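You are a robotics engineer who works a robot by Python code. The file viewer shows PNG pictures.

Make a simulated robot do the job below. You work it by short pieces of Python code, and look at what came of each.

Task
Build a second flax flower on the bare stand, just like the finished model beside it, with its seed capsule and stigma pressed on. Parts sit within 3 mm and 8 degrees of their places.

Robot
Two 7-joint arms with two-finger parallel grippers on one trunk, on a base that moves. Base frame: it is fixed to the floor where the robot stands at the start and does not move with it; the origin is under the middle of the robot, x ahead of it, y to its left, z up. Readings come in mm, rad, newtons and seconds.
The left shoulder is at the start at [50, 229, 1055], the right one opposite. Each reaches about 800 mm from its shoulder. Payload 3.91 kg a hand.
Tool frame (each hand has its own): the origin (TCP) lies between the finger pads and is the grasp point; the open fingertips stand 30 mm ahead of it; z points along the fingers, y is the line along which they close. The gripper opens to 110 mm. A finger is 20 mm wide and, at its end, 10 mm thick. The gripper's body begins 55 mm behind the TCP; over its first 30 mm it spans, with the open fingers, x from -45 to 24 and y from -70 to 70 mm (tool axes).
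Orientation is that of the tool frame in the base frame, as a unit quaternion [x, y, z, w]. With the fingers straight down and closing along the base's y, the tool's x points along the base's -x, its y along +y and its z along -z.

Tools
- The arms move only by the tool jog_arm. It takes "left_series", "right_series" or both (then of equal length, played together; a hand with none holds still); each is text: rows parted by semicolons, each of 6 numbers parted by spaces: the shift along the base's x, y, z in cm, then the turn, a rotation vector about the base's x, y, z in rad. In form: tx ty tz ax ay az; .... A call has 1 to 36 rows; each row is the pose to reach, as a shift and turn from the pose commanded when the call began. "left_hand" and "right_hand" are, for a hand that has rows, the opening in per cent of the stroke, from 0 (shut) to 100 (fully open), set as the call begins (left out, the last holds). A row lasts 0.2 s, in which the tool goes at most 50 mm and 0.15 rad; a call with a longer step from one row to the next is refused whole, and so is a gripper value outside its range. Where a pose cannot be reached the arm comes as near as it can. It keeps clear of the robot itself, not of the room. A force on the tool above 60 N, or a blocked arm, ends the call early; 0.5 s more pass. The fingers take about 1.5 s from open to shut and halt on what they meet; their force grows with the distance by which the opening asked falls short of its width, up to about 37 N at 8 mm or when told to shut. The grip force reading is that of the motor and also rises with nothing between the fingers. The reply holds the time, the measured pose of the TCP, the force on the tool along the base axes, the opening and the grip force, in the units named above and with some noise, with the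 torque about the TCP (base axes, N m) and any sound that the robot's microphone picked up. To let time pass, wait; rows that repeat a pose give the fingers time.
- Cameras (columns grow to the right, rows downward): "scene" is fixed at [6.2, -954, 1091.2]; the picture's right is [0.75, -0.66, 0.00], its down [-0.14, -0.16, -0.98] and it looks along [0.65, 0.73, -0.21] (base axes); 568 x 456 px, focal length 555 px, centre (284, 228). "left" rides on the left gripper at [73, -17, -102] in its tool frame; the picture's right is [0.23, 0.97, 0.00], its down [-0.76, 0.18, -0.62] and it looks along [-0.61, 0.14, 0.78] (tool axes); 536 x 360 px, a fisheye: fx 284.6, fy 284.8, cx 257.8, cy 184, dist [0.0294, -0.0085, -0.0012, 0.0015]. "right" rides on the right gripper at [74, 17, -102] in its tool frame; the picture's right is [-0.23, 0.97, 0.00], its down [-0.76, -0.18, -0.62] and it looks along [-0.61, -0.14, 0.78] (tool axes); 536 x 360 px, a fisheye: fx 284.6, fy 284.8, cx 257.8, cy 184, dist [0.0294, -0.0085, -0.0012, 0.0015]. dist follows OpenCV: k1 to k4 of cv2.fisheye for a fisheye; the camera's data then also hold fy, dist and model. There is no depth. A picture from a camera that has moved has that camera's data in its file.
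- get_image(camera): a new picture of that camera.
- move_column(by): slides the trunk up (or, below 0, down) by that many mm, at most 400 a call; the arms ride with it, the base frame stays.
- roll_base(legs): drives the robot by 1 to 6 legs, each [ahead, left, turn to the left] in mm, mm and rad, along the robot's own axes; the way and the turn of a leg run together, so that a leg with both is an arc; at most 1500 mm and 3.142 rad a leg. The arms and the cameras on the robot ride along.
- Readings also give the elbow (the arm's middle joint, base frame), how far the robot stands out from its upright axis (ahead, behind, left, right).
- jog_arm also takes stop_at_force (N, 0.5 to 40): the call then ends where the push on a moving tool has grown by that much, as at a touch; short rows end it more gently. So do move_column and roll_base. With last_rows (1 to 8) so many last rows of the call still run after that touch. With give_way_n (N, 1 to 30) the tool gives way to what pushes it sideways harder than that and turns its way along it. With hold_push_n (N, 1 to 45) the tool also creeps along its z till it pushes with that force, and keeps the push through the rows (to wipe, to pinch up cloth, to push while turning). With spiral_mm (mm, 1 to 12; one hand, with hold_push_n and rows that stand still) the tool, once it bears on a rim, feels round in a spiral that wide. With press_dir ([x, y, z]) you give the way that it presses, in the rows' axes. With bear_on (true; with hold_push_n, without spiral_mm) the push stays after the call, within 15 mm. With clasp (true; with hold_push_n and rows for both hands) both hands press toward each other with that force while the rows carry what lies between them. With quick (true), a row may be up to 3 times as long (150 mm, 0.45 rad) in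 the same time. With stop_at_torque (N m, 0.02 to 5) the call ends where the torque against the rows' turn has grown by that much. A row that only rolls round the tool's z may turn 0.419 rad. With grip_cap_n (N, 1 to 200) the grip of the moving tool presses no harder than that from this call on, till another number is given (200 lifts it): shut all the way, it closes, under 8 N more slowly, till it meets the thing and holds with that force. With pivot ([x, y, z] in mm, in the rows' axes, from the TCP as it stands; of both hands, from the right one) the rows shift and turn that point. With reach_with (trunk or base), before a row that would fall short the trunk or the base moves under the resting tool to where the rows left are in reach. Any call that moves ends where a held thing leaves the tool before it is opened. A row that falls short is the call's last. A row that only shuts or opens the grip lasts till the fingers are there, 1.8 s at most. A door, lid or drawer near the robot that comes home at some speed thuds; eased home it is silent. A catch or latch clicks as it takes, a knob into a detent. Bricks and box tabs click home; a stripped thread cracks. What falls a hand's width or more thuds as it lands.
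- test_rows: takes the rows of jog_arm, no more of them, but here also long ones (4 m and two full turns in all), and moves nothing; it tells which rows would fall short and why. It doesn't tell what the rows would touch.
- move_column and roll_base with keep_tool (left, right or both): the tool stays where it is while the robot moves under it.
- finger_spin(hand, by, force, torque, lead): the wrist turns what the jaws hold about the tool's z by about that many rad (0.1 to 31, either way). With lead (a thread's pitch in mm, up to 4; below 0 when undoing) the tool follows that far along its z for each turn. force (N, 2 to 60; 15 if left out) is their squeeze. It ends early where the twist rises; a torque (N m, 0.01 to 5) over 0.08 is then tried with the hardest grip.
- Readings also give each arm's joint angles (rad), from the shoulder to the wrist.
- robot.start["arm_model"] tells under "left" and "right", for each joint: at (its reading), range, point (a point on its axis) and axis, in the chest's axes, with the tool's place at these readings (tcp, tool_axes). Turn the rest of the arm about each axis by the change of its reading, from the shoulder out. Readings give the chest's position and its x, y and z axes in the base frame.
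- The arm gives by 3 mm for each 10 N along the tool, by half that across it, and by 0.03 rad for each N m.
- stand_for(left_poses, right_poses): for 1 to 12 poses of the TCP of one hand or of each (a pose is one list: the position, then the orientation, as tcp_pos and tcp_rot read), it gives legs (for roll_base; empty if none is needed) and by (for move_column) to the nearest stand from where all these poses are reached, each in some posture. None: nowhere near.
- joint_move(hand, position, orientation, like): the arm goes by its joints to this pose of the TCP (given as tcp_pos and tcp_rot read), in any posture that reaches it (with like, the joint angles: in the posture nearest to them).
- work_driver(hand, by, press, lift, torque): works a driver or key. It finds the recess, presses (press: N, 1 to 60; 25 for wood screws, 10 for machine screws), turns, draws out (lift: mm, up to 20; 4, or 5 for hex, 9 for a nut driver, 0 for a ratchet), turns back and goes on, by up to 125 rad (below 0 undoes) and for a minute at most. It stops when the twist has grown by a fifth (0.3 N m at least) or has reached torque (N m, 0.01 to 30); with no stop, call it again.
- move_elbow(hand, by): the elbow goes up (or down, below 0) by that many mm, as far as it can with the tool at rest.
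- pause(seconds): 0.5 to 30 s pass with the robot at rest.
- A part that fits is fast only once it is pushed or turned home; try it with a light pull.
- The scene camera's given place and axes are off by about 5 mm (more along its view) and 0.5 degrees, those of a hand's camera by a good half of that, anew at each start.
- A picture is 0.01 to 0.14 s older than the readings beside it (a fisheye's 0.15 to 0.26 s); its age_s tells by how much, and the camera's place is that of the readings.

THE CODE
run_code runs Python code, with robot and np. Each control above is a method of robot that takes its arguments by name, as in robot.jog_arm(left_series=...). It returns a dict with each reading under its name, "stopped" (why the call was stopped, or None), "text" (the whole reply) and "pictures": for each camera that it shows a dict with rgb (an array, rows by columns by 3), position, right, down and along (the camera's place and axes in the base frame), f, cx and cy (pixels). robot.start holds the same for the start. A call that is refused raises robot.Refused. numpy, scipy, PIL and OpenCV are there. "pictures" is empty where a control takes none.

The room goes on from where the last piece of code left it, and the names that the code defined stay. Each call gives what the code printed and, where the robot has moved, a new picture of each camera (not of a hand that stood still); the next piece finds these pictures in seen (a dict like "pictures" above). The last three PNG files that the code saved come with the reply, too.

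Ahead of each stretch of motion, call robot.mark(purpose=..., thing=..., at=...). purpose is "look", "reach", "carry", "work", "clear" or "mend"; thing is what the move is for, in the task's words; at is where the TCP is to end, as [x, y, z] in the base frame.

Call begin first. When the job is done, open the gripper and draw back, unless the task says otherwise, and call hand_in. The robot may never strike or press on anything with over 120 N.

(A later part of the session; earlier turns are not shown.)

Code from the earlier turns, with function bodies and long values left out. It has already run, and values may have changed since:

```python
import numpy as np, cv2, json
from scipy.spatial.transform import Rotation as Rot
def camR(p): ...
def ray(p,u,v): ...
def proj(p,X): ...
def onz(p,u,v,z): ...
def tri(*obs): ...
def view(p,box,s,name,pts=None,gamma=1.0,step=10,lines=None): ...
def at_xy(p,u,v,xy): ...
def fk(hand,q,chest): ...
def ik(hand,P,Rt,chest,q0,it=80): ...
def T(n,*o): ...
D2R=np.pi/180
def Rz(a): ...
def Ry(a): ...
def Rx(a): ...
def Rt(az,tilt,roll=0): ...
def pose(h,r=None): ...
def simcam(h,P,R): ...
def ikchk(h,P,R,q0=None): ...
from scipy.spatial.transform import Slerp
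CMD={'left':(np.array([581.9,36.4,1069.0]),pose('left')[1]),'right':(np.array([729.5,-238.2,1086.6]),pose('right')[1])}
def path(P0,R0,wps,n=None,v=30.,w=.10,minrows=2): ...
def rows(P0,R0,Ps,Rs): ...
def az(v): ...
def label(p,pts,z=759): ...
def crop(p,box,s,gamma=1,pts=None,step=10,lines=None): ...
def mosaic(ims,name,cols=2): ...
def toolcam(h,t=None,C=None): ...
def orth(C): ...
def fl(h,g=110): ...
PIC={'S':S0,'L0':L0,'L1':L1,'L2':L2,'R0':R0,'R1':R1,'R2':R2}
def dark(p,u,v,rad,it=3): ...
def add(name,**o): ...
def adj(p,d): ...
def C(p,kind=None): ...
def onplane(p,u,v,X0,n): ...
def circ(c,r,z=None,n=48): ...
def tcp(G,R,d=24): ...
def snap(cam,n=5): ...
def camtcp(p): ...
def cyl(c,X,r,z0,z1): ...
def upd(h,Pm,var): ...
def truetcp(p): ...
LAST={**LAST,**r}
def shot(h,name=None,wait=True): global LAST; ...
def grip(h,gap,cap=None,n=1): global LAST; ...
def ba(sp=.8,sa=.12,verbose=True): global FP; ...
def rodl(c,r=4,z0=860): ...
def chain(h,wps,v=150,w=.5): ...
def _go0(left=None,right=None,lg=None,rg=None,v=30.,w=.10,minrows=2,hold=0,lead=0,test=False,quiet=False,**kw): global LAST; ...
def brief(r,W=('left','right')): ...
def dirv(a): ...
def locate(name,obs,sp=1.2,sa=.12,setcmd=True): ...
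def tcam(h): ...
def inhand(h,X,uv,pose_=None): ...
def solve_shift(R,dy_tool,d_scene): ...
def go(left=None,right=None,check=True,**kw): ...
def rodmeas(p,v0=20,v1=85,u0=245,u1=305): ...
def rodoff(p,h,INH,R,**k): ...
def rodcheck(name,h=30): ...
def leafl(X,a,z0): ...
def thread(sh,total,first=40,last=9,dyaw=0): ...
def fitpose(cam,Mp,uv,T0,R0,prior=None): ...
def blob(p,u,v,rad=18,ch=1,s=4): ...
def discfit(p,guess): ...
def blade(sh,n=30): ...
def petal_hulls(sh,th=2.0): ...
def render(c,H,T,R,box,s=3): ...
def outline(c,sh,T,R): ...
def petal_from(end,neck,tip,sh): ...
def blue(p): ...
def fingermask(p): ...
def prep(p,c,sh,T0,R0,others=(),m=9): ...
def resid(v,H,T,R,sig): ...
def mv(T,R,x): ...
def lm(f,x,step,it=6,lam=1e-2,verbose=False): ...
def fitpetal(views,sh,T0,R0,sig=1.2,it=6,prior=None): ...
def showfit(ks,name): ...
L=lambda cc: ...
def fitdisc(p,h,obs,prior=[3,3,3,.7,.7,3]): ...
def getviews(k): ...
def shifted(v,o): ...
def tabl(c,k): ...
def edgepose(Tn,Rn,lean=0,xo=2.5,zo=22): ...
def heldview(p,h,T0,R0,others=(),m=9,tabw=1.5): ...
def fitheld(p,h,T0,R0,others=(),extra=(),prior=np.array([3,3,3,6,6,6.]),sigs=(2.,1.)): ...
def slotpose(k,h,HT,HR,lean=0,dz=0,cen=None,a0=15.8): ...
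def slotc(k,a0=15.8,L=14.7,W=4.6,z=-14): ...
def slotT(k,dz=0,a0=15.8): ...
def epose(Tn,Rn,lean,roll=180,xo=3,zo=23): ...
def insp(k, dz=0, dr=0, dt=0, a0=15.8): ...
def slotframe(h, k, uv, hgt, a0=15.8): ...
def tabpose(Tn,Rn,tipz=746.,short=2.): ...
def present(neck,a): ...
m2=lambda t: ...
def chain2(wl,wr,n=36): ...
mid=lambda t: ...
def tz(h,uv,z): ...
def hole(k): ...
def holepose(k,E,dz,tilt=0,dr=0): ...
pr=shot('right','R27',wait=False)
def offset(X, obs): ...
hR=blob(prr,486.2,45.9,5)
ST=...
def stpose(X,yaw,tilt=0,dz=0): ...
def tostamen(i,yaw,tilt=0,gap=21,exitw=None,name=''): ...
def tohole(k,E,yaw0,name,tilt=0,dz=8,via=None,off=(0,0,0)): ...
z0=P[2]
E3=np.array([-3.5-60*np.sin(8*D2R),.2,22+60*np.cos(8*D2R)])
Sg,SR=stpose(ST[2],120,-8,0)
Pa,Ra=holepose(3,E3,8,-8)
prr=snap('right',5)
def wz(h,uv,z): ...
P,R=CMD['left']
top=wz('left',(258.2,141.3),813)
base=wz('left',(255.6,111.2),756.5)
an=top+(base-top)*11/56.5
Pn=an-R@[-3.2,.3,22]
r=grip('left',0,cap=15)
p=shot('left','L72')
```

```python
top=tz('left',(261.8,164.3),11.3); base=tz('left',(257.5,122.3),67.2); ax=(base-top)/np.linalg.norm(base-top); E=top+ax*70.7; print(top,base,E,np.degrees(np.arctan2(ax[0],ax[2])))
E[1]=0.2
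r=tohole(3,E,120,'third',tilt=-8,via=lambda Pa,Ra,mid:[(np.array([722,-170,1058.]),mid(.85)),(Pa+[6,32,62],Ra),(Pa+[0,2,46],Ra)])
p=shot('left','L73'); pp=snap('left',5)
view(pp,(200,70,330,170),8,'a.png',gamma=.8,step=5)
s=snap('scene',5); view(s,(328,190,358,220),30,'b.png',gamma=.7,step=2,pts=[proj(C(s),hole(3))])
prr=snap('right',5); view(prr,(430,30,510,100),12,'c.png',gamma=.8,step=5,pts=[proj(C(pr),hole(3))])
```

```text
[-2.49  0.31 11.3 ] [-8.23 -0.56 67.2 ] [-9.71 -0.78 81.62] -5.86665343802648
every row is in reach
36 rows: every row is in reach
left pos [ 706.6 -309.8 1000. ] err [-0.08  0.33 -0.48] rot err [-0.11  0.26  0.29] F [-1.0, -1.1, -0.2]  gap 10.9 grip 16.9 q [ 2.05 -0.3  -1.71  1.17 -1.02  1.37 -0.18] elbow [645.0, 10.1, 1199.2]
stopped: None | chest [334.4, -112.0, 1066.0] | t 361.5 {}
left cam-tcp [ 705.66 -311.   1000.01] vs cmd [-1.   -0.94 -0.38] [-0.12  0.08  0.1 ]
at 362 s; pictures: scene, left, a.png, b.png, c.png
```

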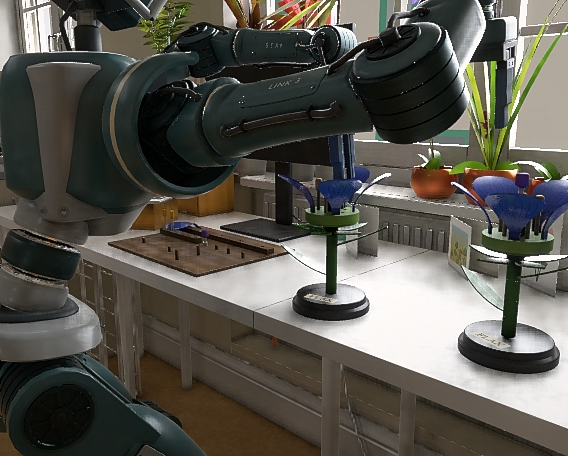

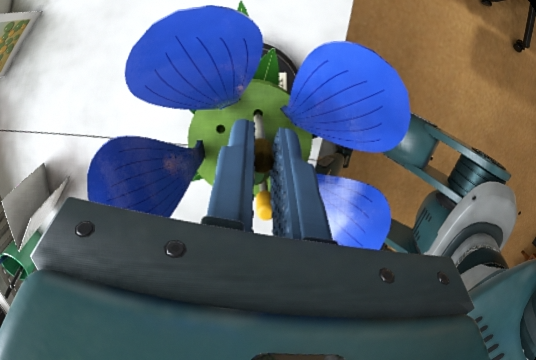

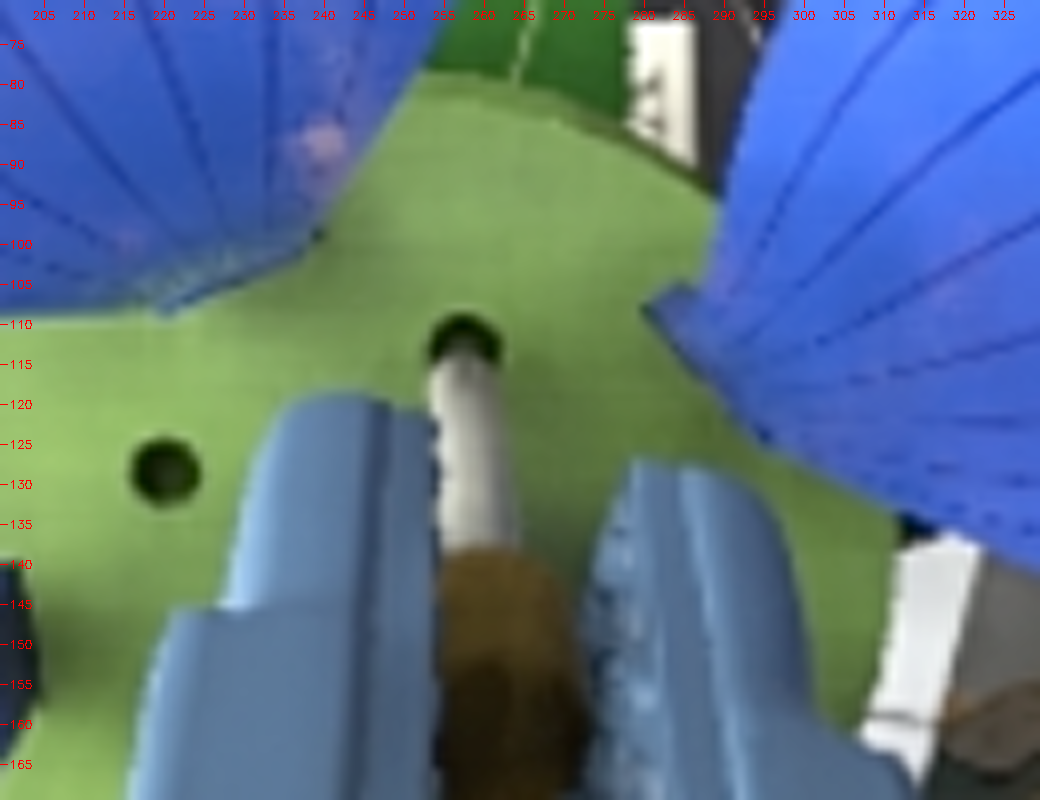

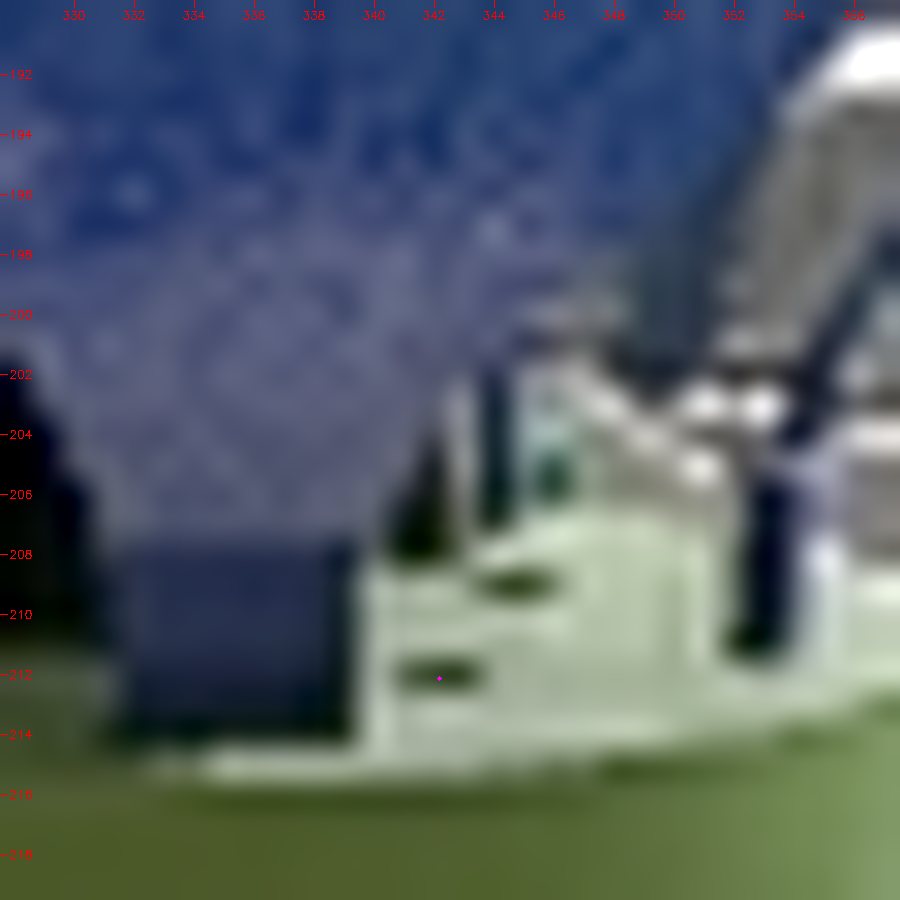

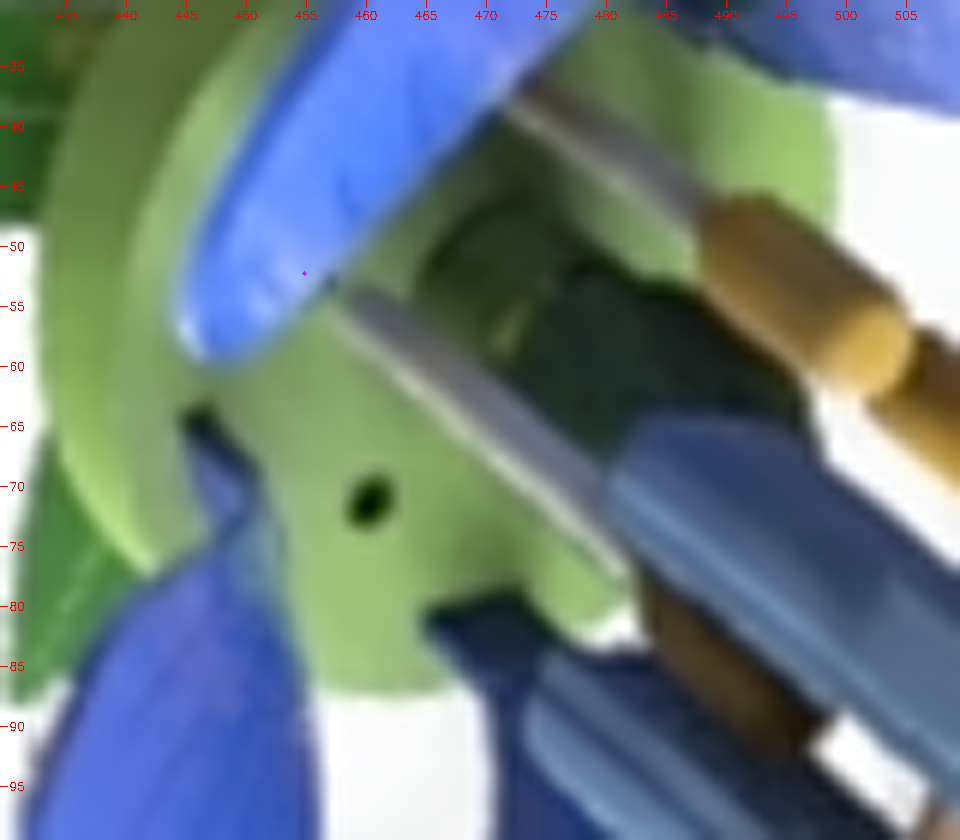

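```python
view(pp,(245,102,273,132),30,'a.png',gamma=.9,step=2)
bR=np.array(blob(prr,460.3,71.2,5))-proj(C(pr),hole(4)); print(bR,np.array(hR)-proj(C(pr),hole(1)))
d=offset(hole(3),[(C(p),(257.5,112.9),(257.5,117.0),1),(C(s),(342.1,212.05),(341.8,208.1),.7),(C(pr),proj(C(pr),hole(3))+bR,(459.3,55.3),.5)])
print(CMD['left'][1].T@d)
```

```text
[0.25 0.13] [0.54 0.12]
offset [-0.    0.96  7.04] res [-0.01  0.03 -0.03 -0.09 -0.15 -0.06]
[ 0.03  0.02 -7.1 ]
at 362 s; pictures: a.png
```

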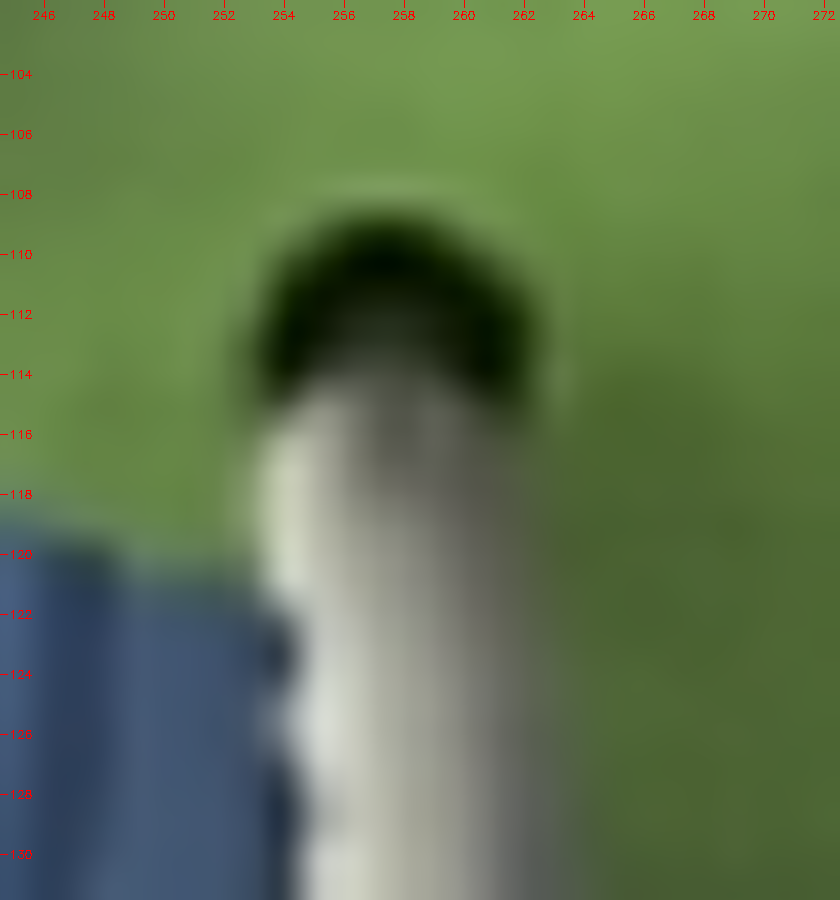

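```python
P,R=CMD['left']; Rn=Rt(88.8,-6.3); Pn=P+R@E+[0,-.95,-5]-Rn@E
r=go(left=[(Pn,Rn)],v=3)
p=shot('left','L74'); pp=snap('left',5)
view(pp,(245,102,273,132),30,'a.png',gamma=.9,step=2)
s=snap('scene',5); view(s,(328,190,358,220),30,'b.png',gamma=.7,step=2,pts=[proj(C(s),hole(3))])
```

```text
4 rows: every row is in reach
left pos [ 706.9 -313.4  994.6] err [ 0.29  0.06 -0.81] rot err [-0.18  0.43  0.2 ] F [0.4, -0.5, -0.3]  gap 10.9 grip 17.3 q [ 2.04 -0.33 -1.72  1.13 -1.01  1.4  -0.19] elbow [640.5, 3.1, 1190.0]
stopped: None | chest [334.5, -112.1, 1066.0] | t 363.1 {}
left cam-tcp [ 706.35 -315.69  995.32] vs cmd [-0.31 -2.25  0.04] [-0.15  0.3   0.16]
at 364 s; pictures: scene, left, a.png, b.png
```

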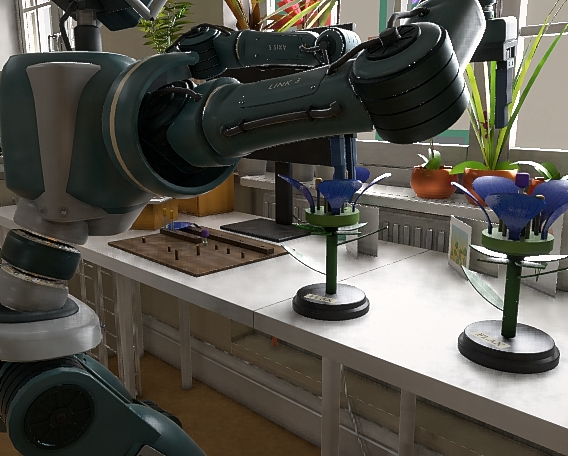

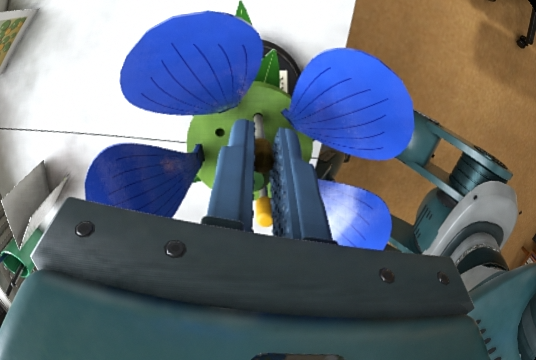

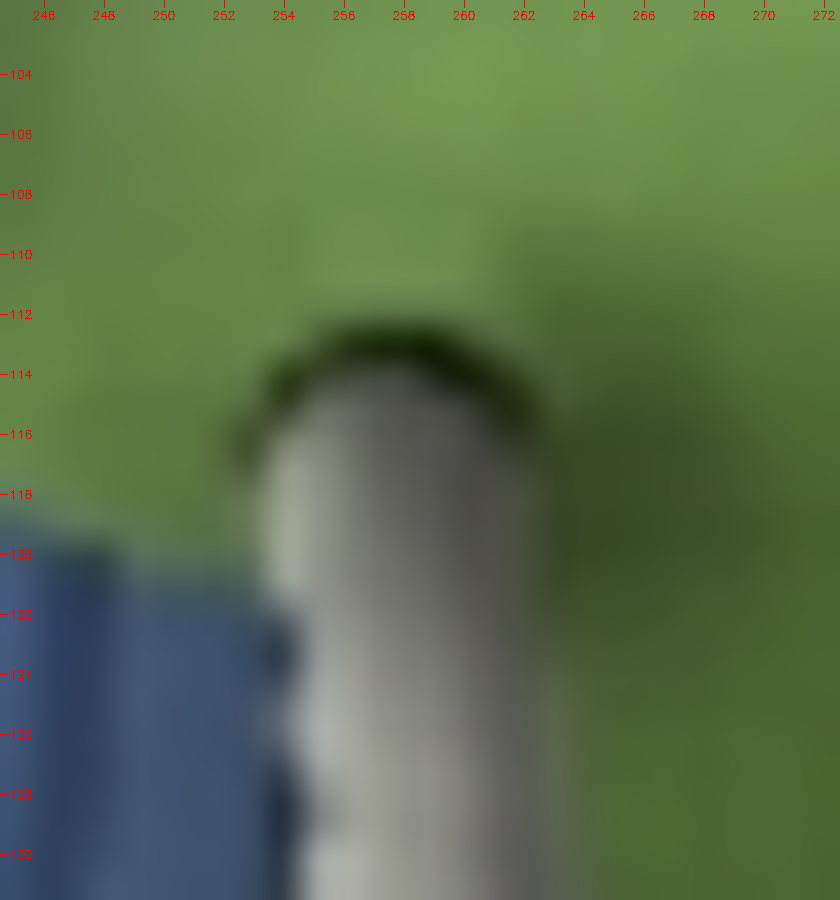

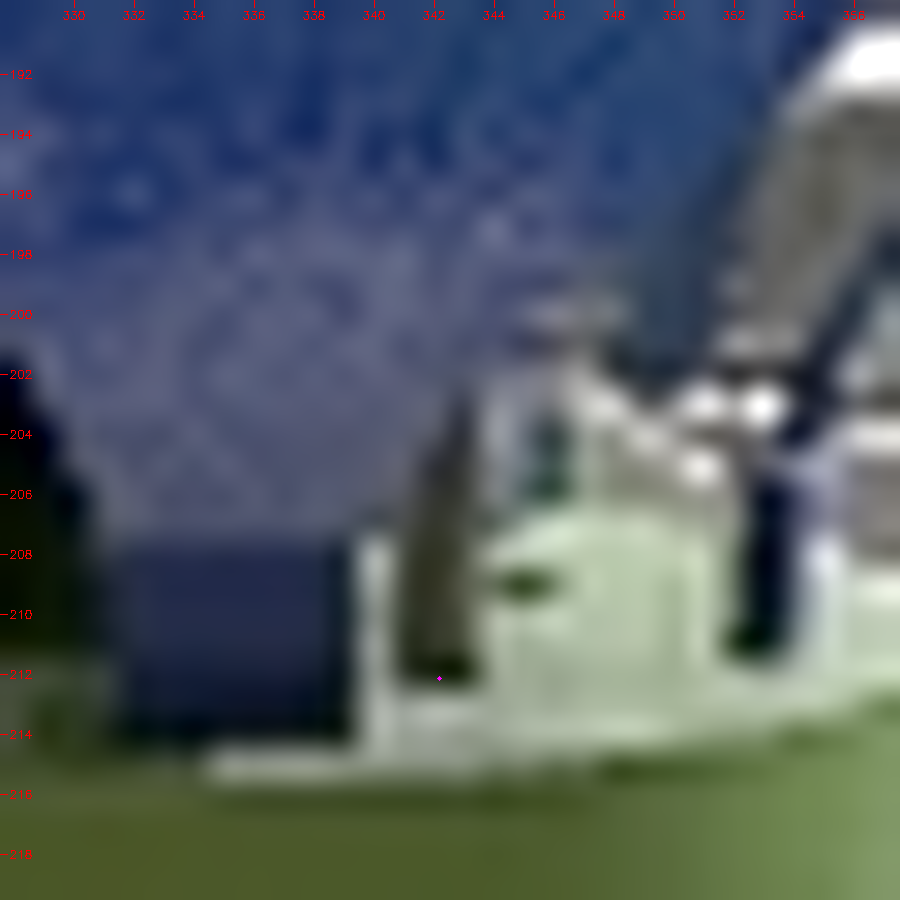

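```python
P,R=CMD['left']; z0=P[2]
r=go(left=[(P+[0,0,-20],R)],v=1.4,stop_at_force=2.0)
print(z0-CMD['left'][0][2])
p=shot('left','L75'); print(LAST['left_mean force']); prr=snap('right',5)
view(p,(200,70,330,200),8,'a.png',gamma=.7,step=10); view(prr,(420,0,536,120),8,'c.png',gamma=.8)
```

```text
17 rows: every row is in reach
left pos [ 708.  -311.3  977.9] err [0. 0. 0.] rot err [0. 0. 0.] F [0.1, -0.8, 0.9]  gap 10.9 grip 16.8 q [ 2.01 -0.32 -1.74  1.16 -1.03  1.36 -0.18] elbow [642.6, 1.4, 1186.6]
stopped: stopped in row 17 (left hand): the force on the tool changed by as much as was asked; the commanded pose now lies on the row's line, as far along as the tool got | chest [333.2, -111.3, 1065.5] | t 367.5 {}
cmd now [ 706.66 -313.45  977.88]
17.39147440625004
left cam-tcp [ 706.69 -314.57  977.15] vs cmd [ 0.03 -1.13 -0.73] [-0.28  0.25  0.21]
[0.07, -0.07, 0.53]
at 368 s; pictures: scene, left, a.png, c.png
```

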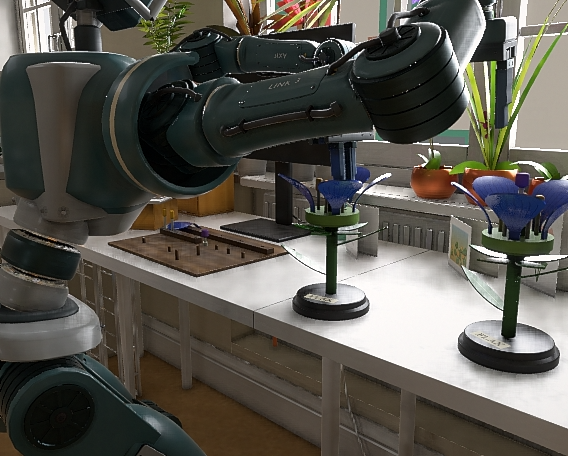

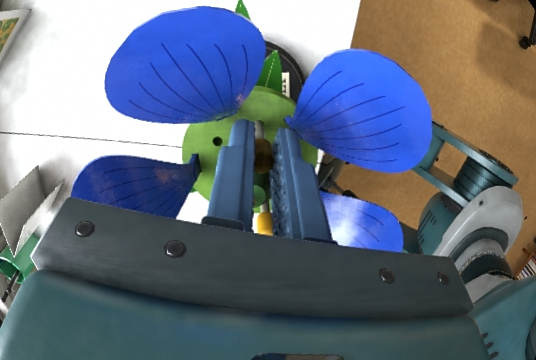

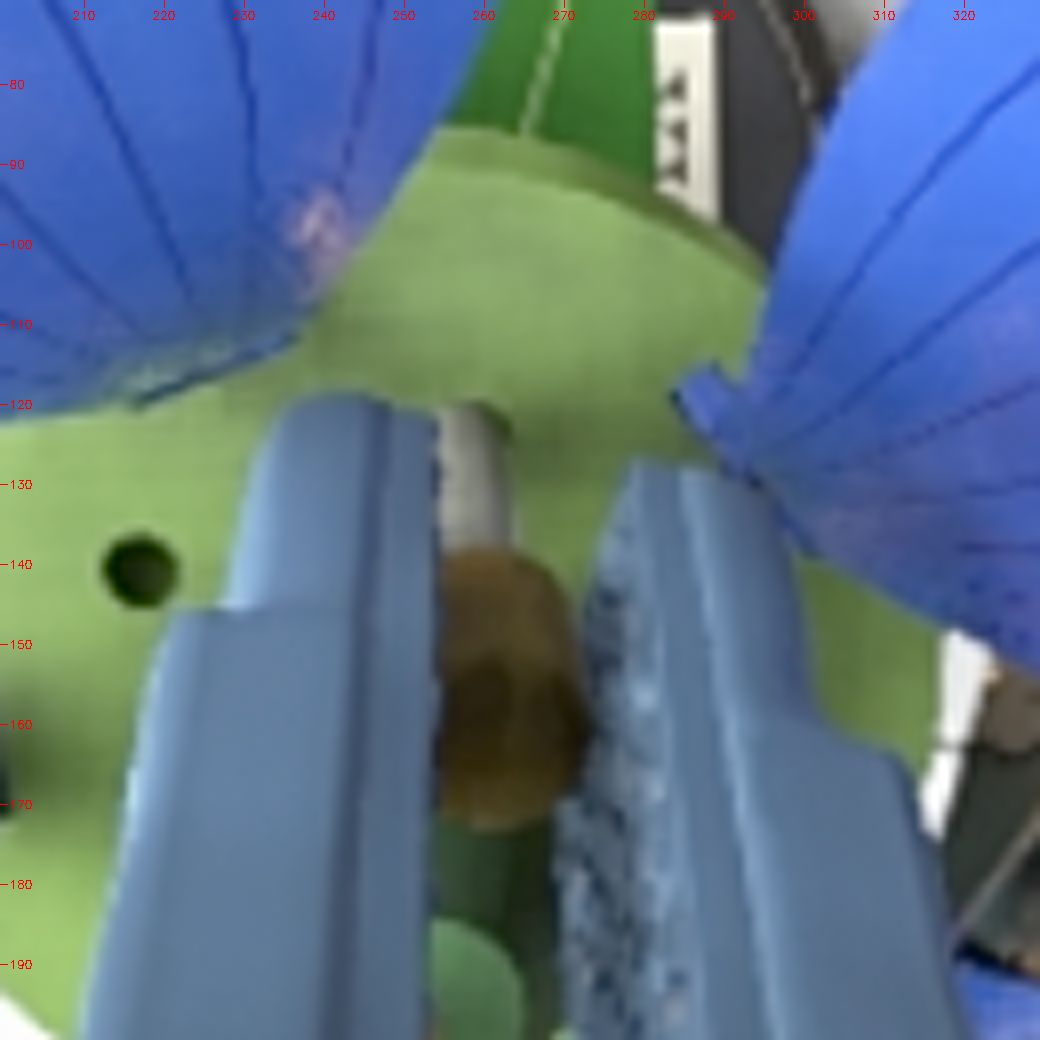

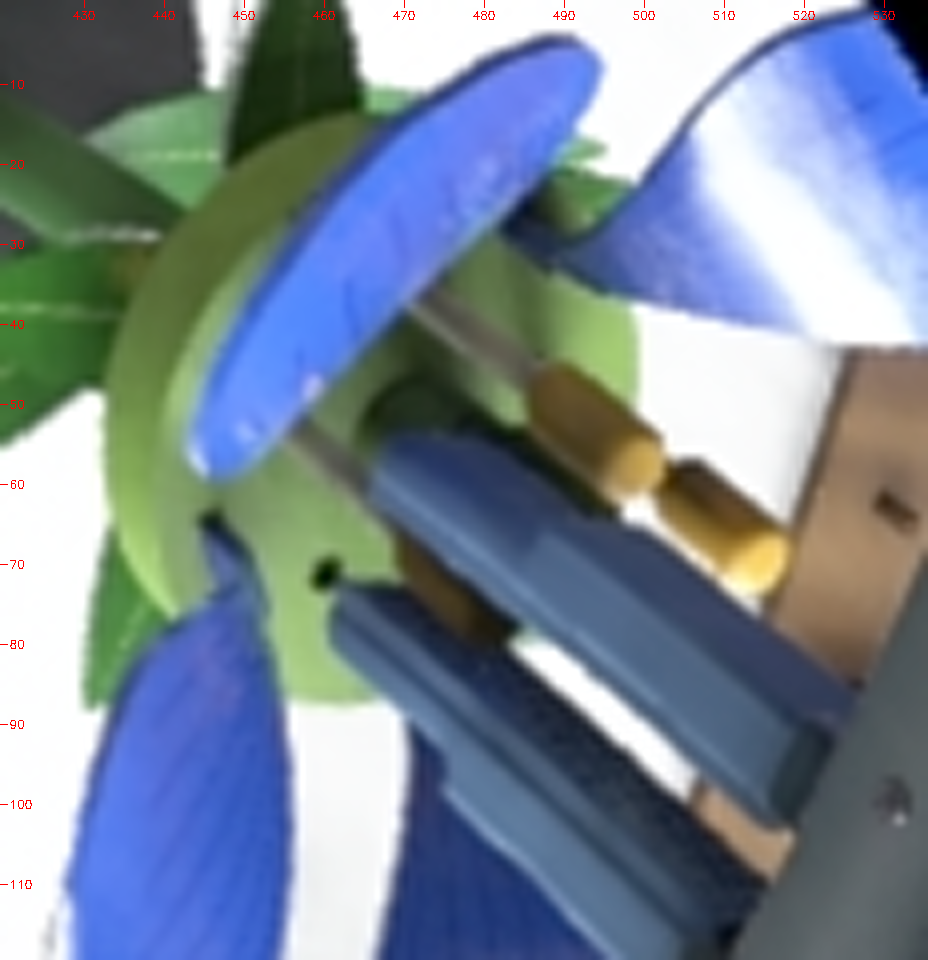

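```python
P,R=CMD['left']
ST[3]=np.array([767.6,375.6,813.])
Sa,SR=stpose(ST[3],145,0,32)
sl=Slerp([0,1],Rot.from_matrix([R,SR])); mid=lambda t:sl(t).as_matrix()
w0=[(P+[0,0,26],R),(P+[1,8,38],R)]
wps=[(P+[5,45,46],R),(np.array([726,-130,1015.]),mid(.15)),(np.array([758,140,945.]),mid(.7)),(Sa+[-3,-30,22],SR),(Sa,SR)]
E=np.array([-3.,.2,82.]); Pa,Ra=holepose(4,E,8); at=lambda x,y,z:np.array([x,y,z])-Ra@E
via4=lambda Pa,Ra,mid:[(at(730,-170,950),mid(.9)),(at(728,-250,946),Ra),(at(733,-279,941),Ra),(Pa+[0,1,10],Ra)]
Sg=stpose(ST[3],145,0,0)[0]
t=chain('left',w0+wps+[(Sg,SR),(Sg+[0,0,60],SR)]+via4(Pa,Ra,lambda t:Ra)+[(Pa+[0,0,-25],Ra),(Pa+[0,0,20],Ra)]); print(t); assert 'every row' in t
robot.mark(purpose='clear',thing='third stamen, seated in its hole',at=[float(x) for x in P+[0,0,40]])
grip('left',18)
r=go(left=w0,v=14)
robot.mark(purpose='reach',thing='fourth stamen in the rack',at=[float(x) for x in Sg])
r=go(left=wps,v=28,w=.09,lg=30)
p=shot('left','L76'); prr=snap('right',5)
view(p,(205,65,325,175),9,'a.png',gamma=.8,step=5); view(prr,(420,0,536,120),8,'c.png',gamma=.8)
```

```text
every row is in reach
left pos [ 707.8 -311.4  977.9] err [1.14 2.05 0.02] rot err [0.06 0.35 0.21] F [0.8, 0.9, -0.1] [0.02, -0.04, 0.29] gap 17.8 grip 0.1 q [ 2.01 -0.33 -1.74  1.16 -1.03  1.36 -0.18] elbow [642.6, 1.4, 1186.6]
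right pos [ 690.4 -544.8 1093.3] err [ 0.32  0.17 -1.28] rot err [-0.09 -0.24 -0.18] F [-0.4, -0.2, 0.3] [-0.02, -0.13, -0.57] gap 80.1 grip 0.1 q [ 2.45  1.44 -1.8   1.83 -1.33  1.99 -2.84] elbow [426.8, -638.8, 1108.6]
stopped: None | chest [333.2, -111.3, 1065.5] | t 368.7 {}
5 rows: every row is in reach
left pos [ 707.8 -304.6 1016.4] err [0.14 0.85 0.52] rot err [-0.1   0.35  0.21] F [0.3, -0.1, -0.1]  gap 17.8 grip 0.1 q [ 2.07 -0.3  -1.68  1.14 -1.    1.44 -0.19] elbow [641.2, 11.1, 1202.7]
stopped: None | chest [333.3, -111.3, 1065.6] | t 370.3 {}
29 rows: every row is in reach
left pos [771.2 374.  854.1] err [ 0.73  0.41 -1.9 ] rot err [-0.11  0.03  0.56] F [0.7, 0.4, -0.8]  gap 30.0 grip 0.1 q [ 1.98  1.3  -2.15  1.54 -1.46  1.4  -0.4 ] elbow [478.7, 413.9, 1098.2]
stopped: None | chest [334.4, -111.0, 1066.3] | t 376.6 {}
left cam-tcp [770.96 372.1  854.22] vs cmd [ 0.33 -1.58 -1.37] [-0.06  0.03  0.48]
at 377 s; pictures: scene, left, a.png, c.png
```

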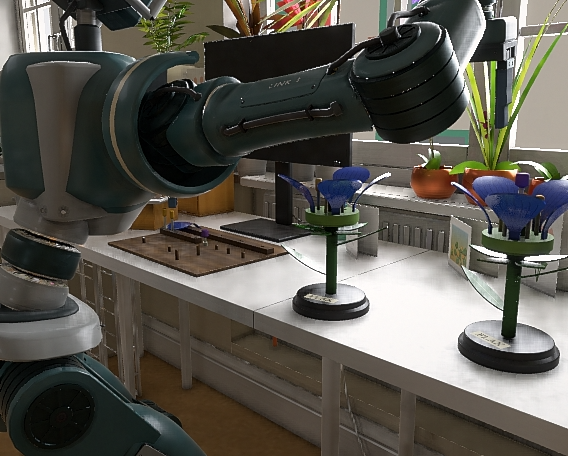

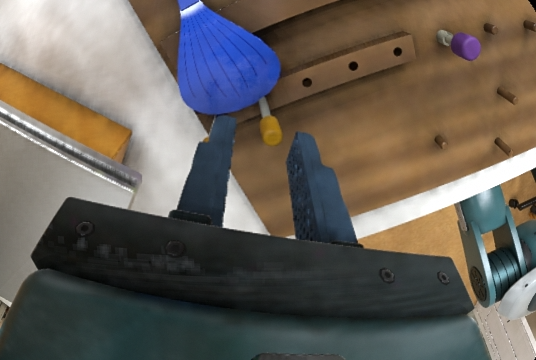

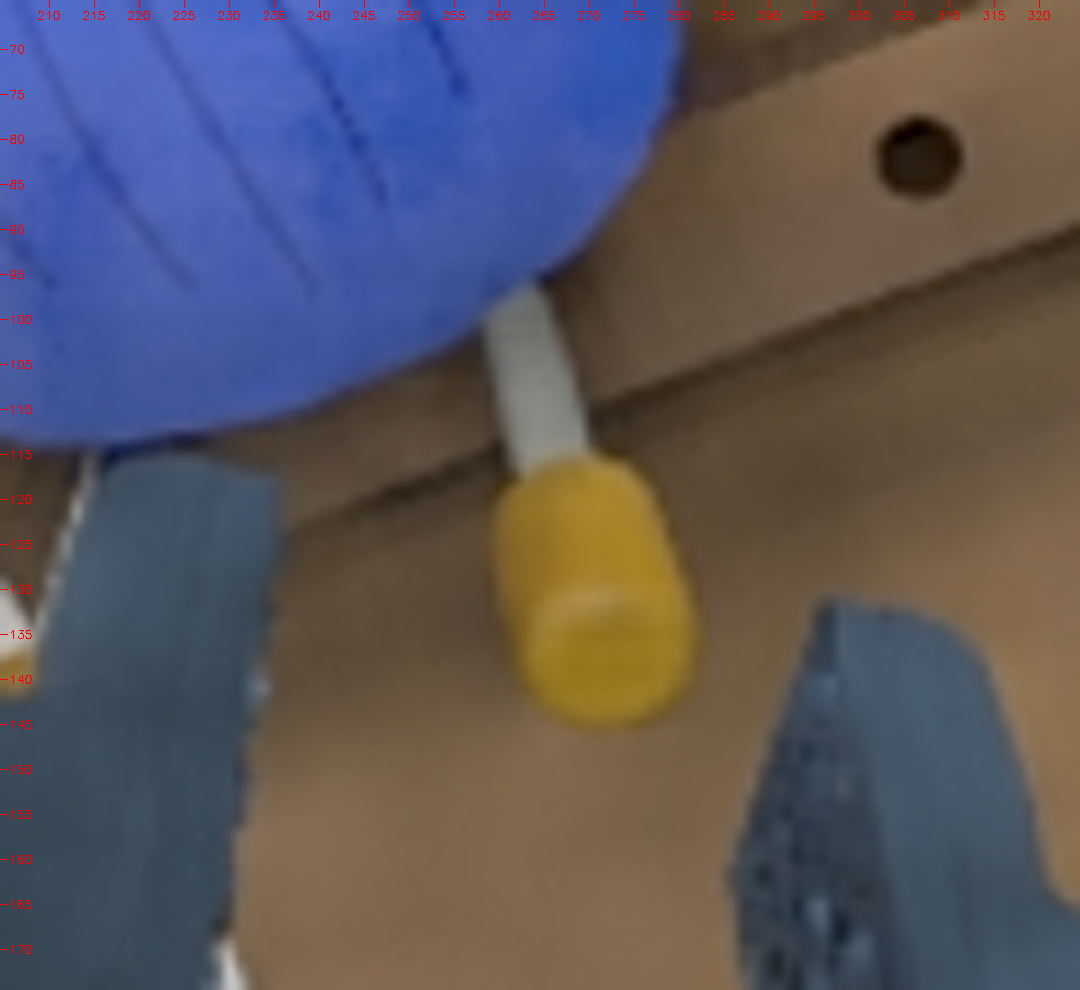

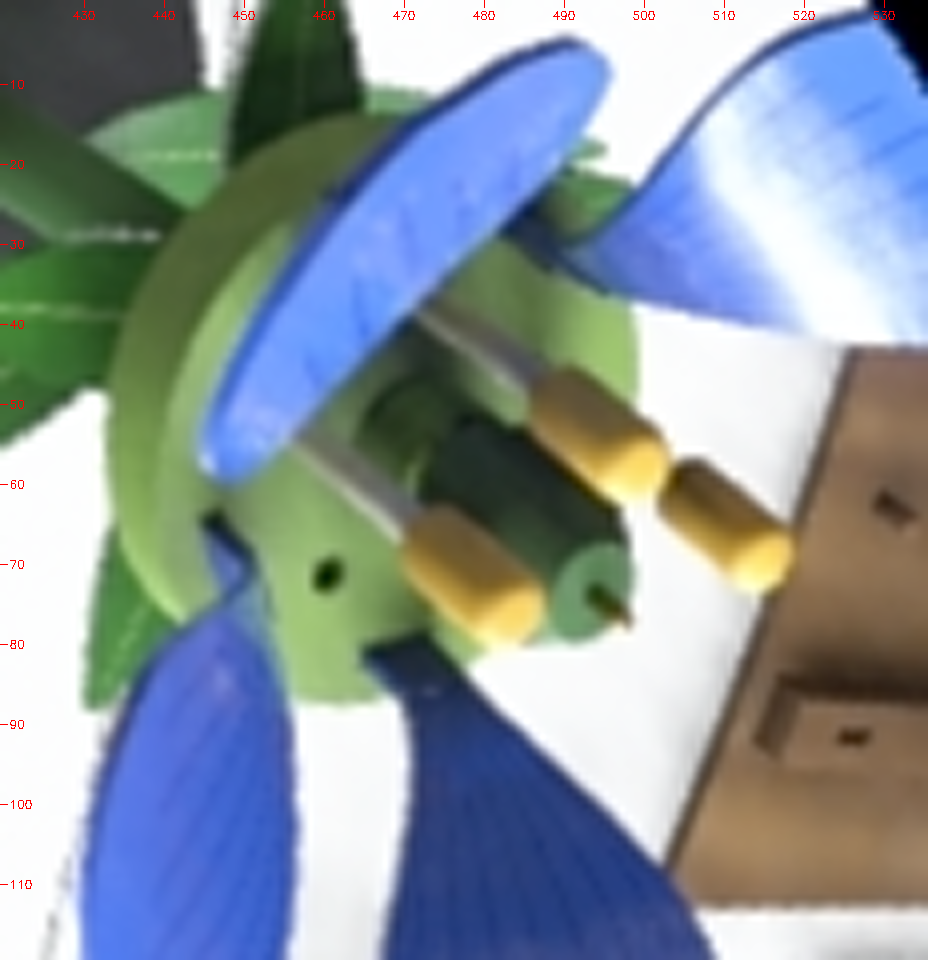

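```python
hs=[tz('left',blob(p,u,v,9,ch=0),98) for u,v in((397.5,51),(353,66),(306.5,82))]; print(hs)
h4=hs[2]+(hs[2]-hs[0])/2; top=tz('left',(272,137),41.7); print('hole',h4,'top',top,'stem',tz('left',(262.5,100),88))
```

```text
[array([60.79, 86.93, 98.  ]), array([38.98, 58.23, 98.  ]), array([17.33, 29.61, 98.  ])]
hole [-4.4   0.95 98.  ] top [-3.17  6.73 41.7 ] stem [-0.34  1.12 88.  ]
at 377 s; pictures: none, as the robot has not moved
```

```python
P,R=CMD['left']; d=np.array([-.5,1.2,31.3])
r=go(left=[(P+R@[d[0],d[1],8],R),(P+R@d,R)],v=9)
r=grip('left',0,cap=15); assert 9.5<r['left_finger_gap']<13
p=shot('left','L77')
view(p,(230,95,300,190),11,'a.png',gamma=.8,step=5)
```

```text
5 rows: every row is in reach
left pos [768.2 373.1 825.1] err [-1.33  0.11  0.82] rot err [-0.07  0.14  0.56] F [-1.1, -0.4, 0.2]  gap 30.0 grip 0.0 q [ 1.91  1.3  -2.16  1.54 -1.47  1.31 -0.4 ] elbow [480.1, 411.2, 1089.2]
stopped: None | chest [334.5, -110.9, 1066.3] | t 378.3 {}
left pos [768.3 373.2 825.3] err [-0.98  0.19  0.86] rot err [-0.11  0.03  0.56] F [-1.3, 0.4, -0.5] [0.08, 0.02, -0.08] gap 10.6 grip 13.6 q [ 1.91  1.3  -2.16  1.54 -1.47  1.31 -0.4 ] elbow [480.1, 411.2, 1089.2]
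right pos [ 690.4 -544.8 1093.3] err [ 0.32  0.17 -1.28] rot err [-0.09 -0.24 -0.18] F [0.0, -0.1, -0.4] [-0.05, -0.07, -0.06] gap 80.1 grip 0.1 q [ 2.45  1.44 -1.8   1.83 -1.33  1.99 -2.84] elbow [426.8, -638.8, 1108.6]
stopped: None | chest [334.5, -110.9, 1066.3] | t 379.7 {}
left cam-tcp [770.   371.42 824.48] vs cmd [ 0.72 -1.58  0.05] [0.01 0.06 0.48]
at 380 s; pictures: scene, left, a.png
```

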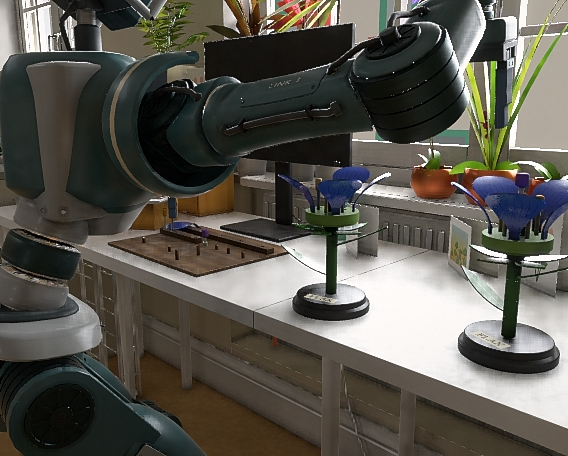

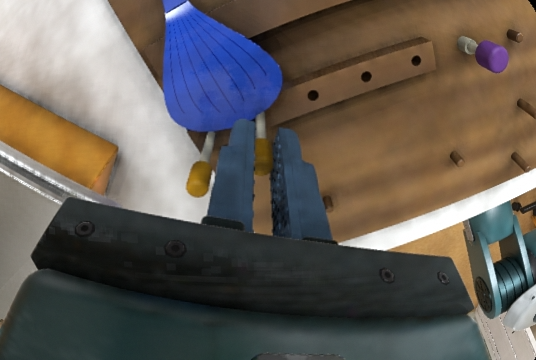

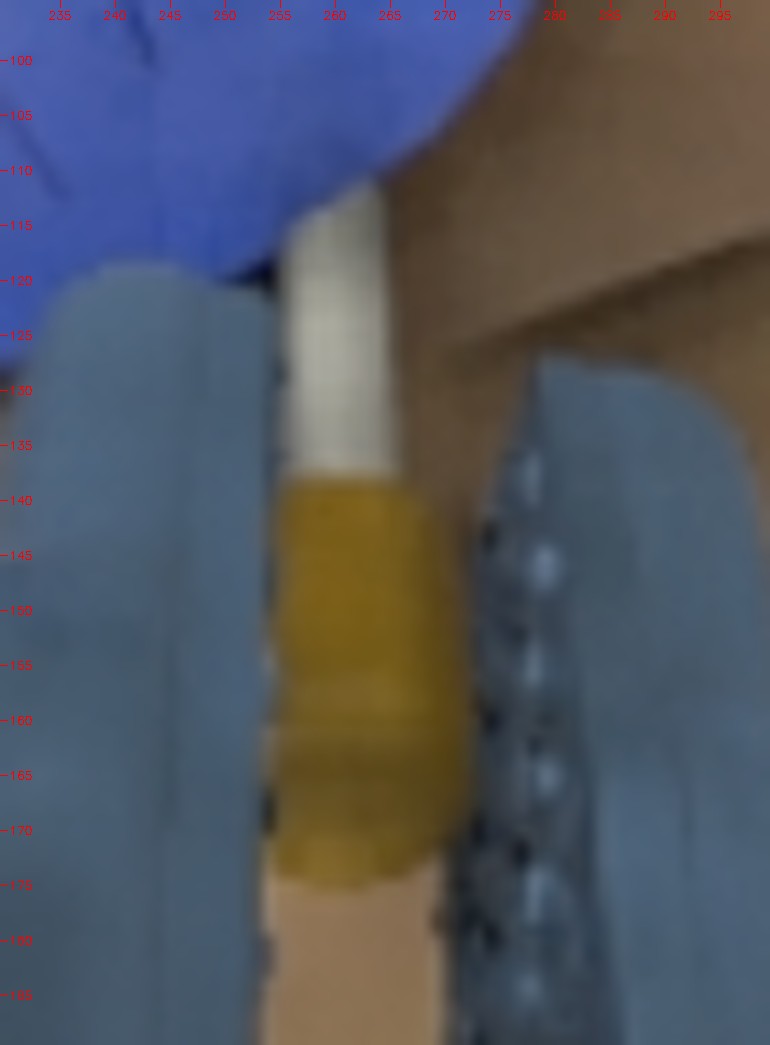

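```python
E=np.array([-3.3,.2,82.6]); Pa,Ra=holepose(4,E,8)
r=tohole(4,E,145,'fourth',via=via4)
p=shot('left','L78'); pp=snap('left',5)
view(pp,(245,92,273,122),30,'a.png',gamma=.8,step=2)
s=snap('scene',5); view(s,(328,190,358,220),30,'b.png',gamma=.7,step=2,pts=[proj(C(s),hole(4))])
prr=snap('right',5); view(prr,(450,60,480,90),30,'c.png',gamma=.8,step=2,pts=[proj(C(pr),hole(4))])
```

```text
every row is in reach
36 rows: every row is in reach
left pos [ 734.2 -298.4 1000. ] err [ 0.44 -2.41 -0.9 ] rot err [-0.13 -0.09  0.09] F [-1.0, -0.1, -0.2]  gap 10.6 grip 14.4 q [ 2.04 -0.38 -1.76  0.97 -1.    1.53  0.96] elbow [638.3, -12.3, 1190.8]
stopped: None | chest [334.5, -110.9, 1066.4] | t 387.8 {}
left cam-tcp [ 735.01 -299.91  999.78] vs cmd [ 1.17 -3.52 -0.97] [-0.06 -0.09 -0.01]
at 388 s; pictures: scene, left, a.png, b.png, c.png
```

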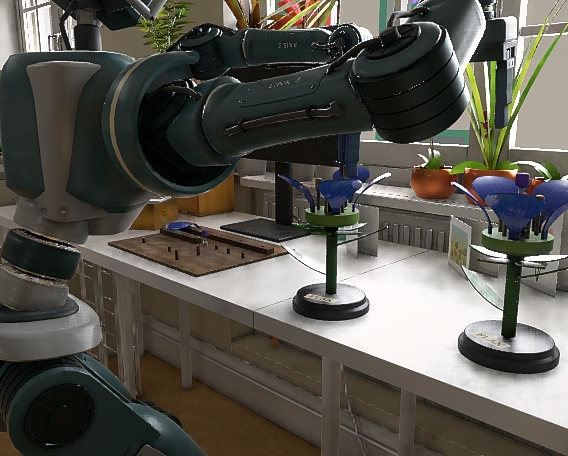

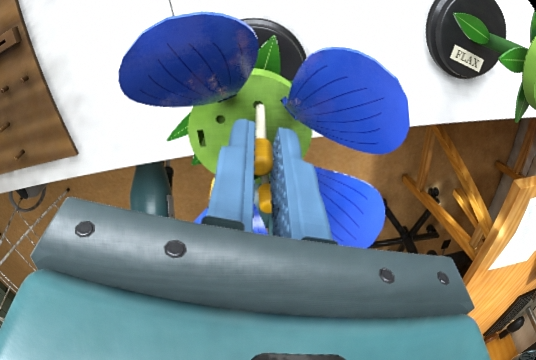

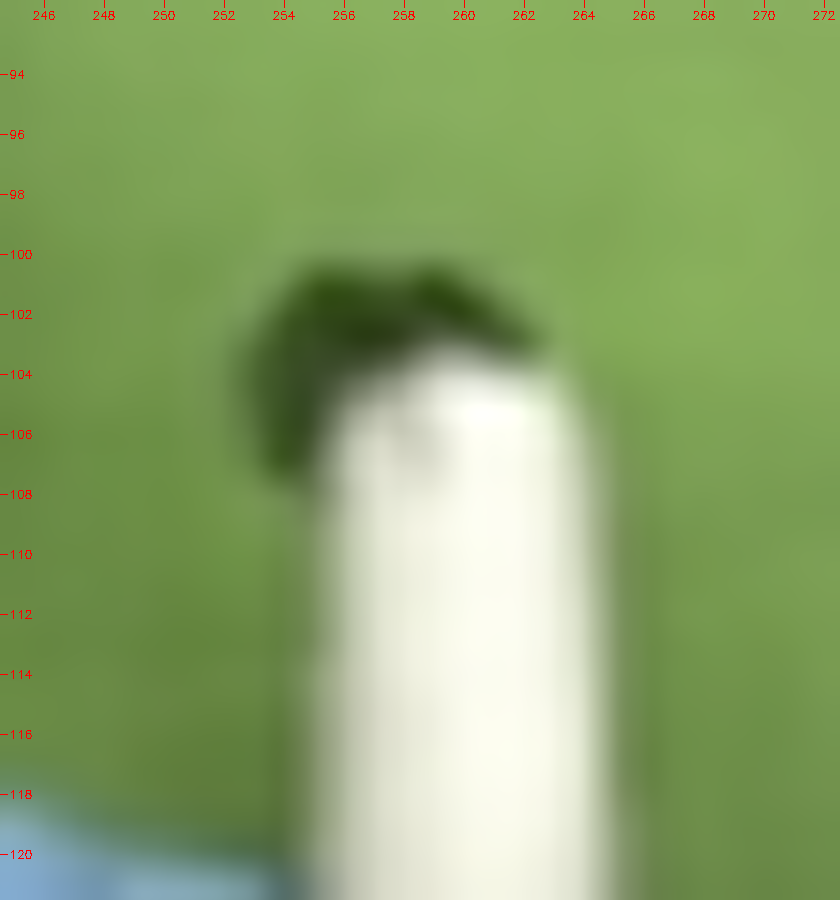

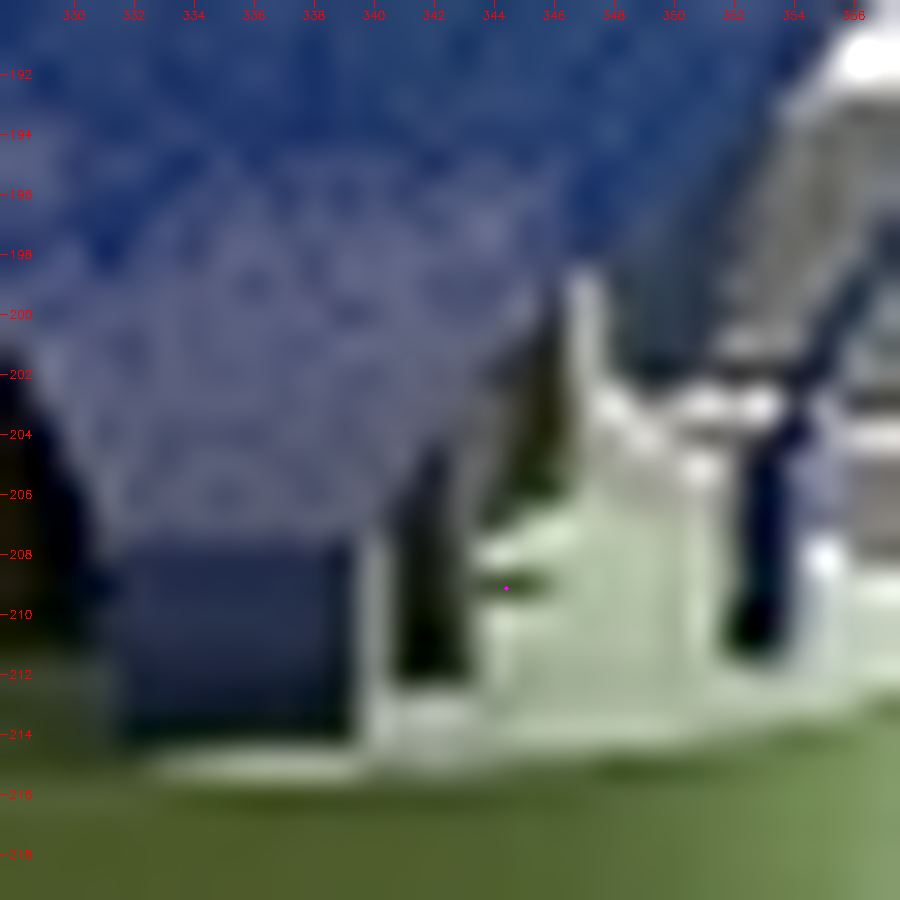

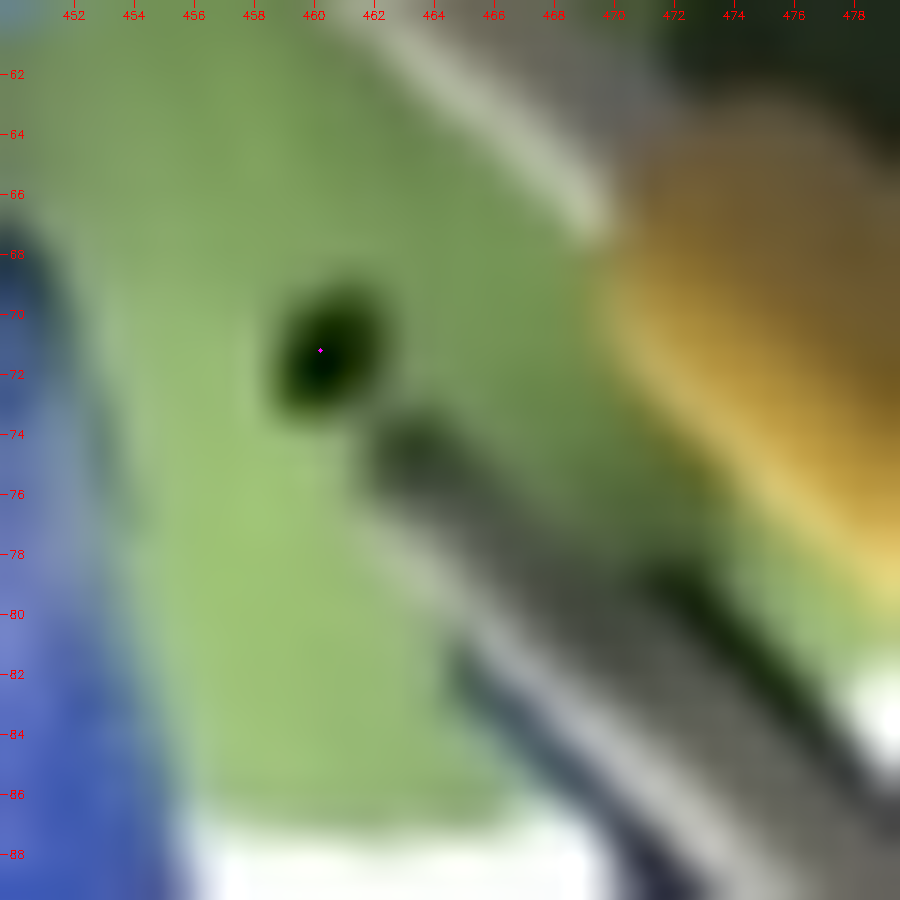

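```python
d=offset(hole(4),[(C(p),(257.5,104.4),(259.8,107.2),1),(C(pr),(460.45,71.3),(463.0,75.2),.8),(C(s),(344.4,209),(345.8,205.2),.3)])
assert np.linalg.norm(d[:2])<3 and 5<d[2]<9
P,R=CMD['left']; Pn=P-d+[0,0,2]
r=go(left=[(Pn,R)],v=3)
p=shot('left','L79'); pp=snap('left',5)
view(pp,(245,92,273,122),30,'a.png',gamma=.8,step=2)
prr=snap('right',5); view(prr,(450,60,480,90),30,'c.png',gamma=.8,step=2,pts=[(460.45,71.3)])
print(blob(PIC['L78'],220.5,119,9),blob(pp,220.5,121,9))
```

```text
offset [ 1.05 -1.73  8.08] res [-0.06  0.06 -0.24  0.05 -0.06 -0.19]
4 rows: every row is in reach
left pos [ 732.9 -294.8  994.5] err [ 0.12 -0.14 -0.17] rot err [-0.13 -0.09  0.09] F [-0.1, -0.2, -0.6]  gap 10.6 grip 14.4 q [ 2.04 -0.36 -1.77  1.01 -1.01  1.51  0.98] elbow [638.9, -6.7, 1191.8]
stopped: None | chest [334.5, -110.9, 1066.4] | t 389.3 {}
left cam-tcp [ 733.65 -297.51  994.94] vs cmd [ 0.85 -2.83  0.29] [-0.05 -0.12  0.09]
(np.float64(219.86), np.float64(118.65)) (np.float64(222.44), np.float64(119.6))
at 390 s; pictures: scene, left, a.png, c.png
```

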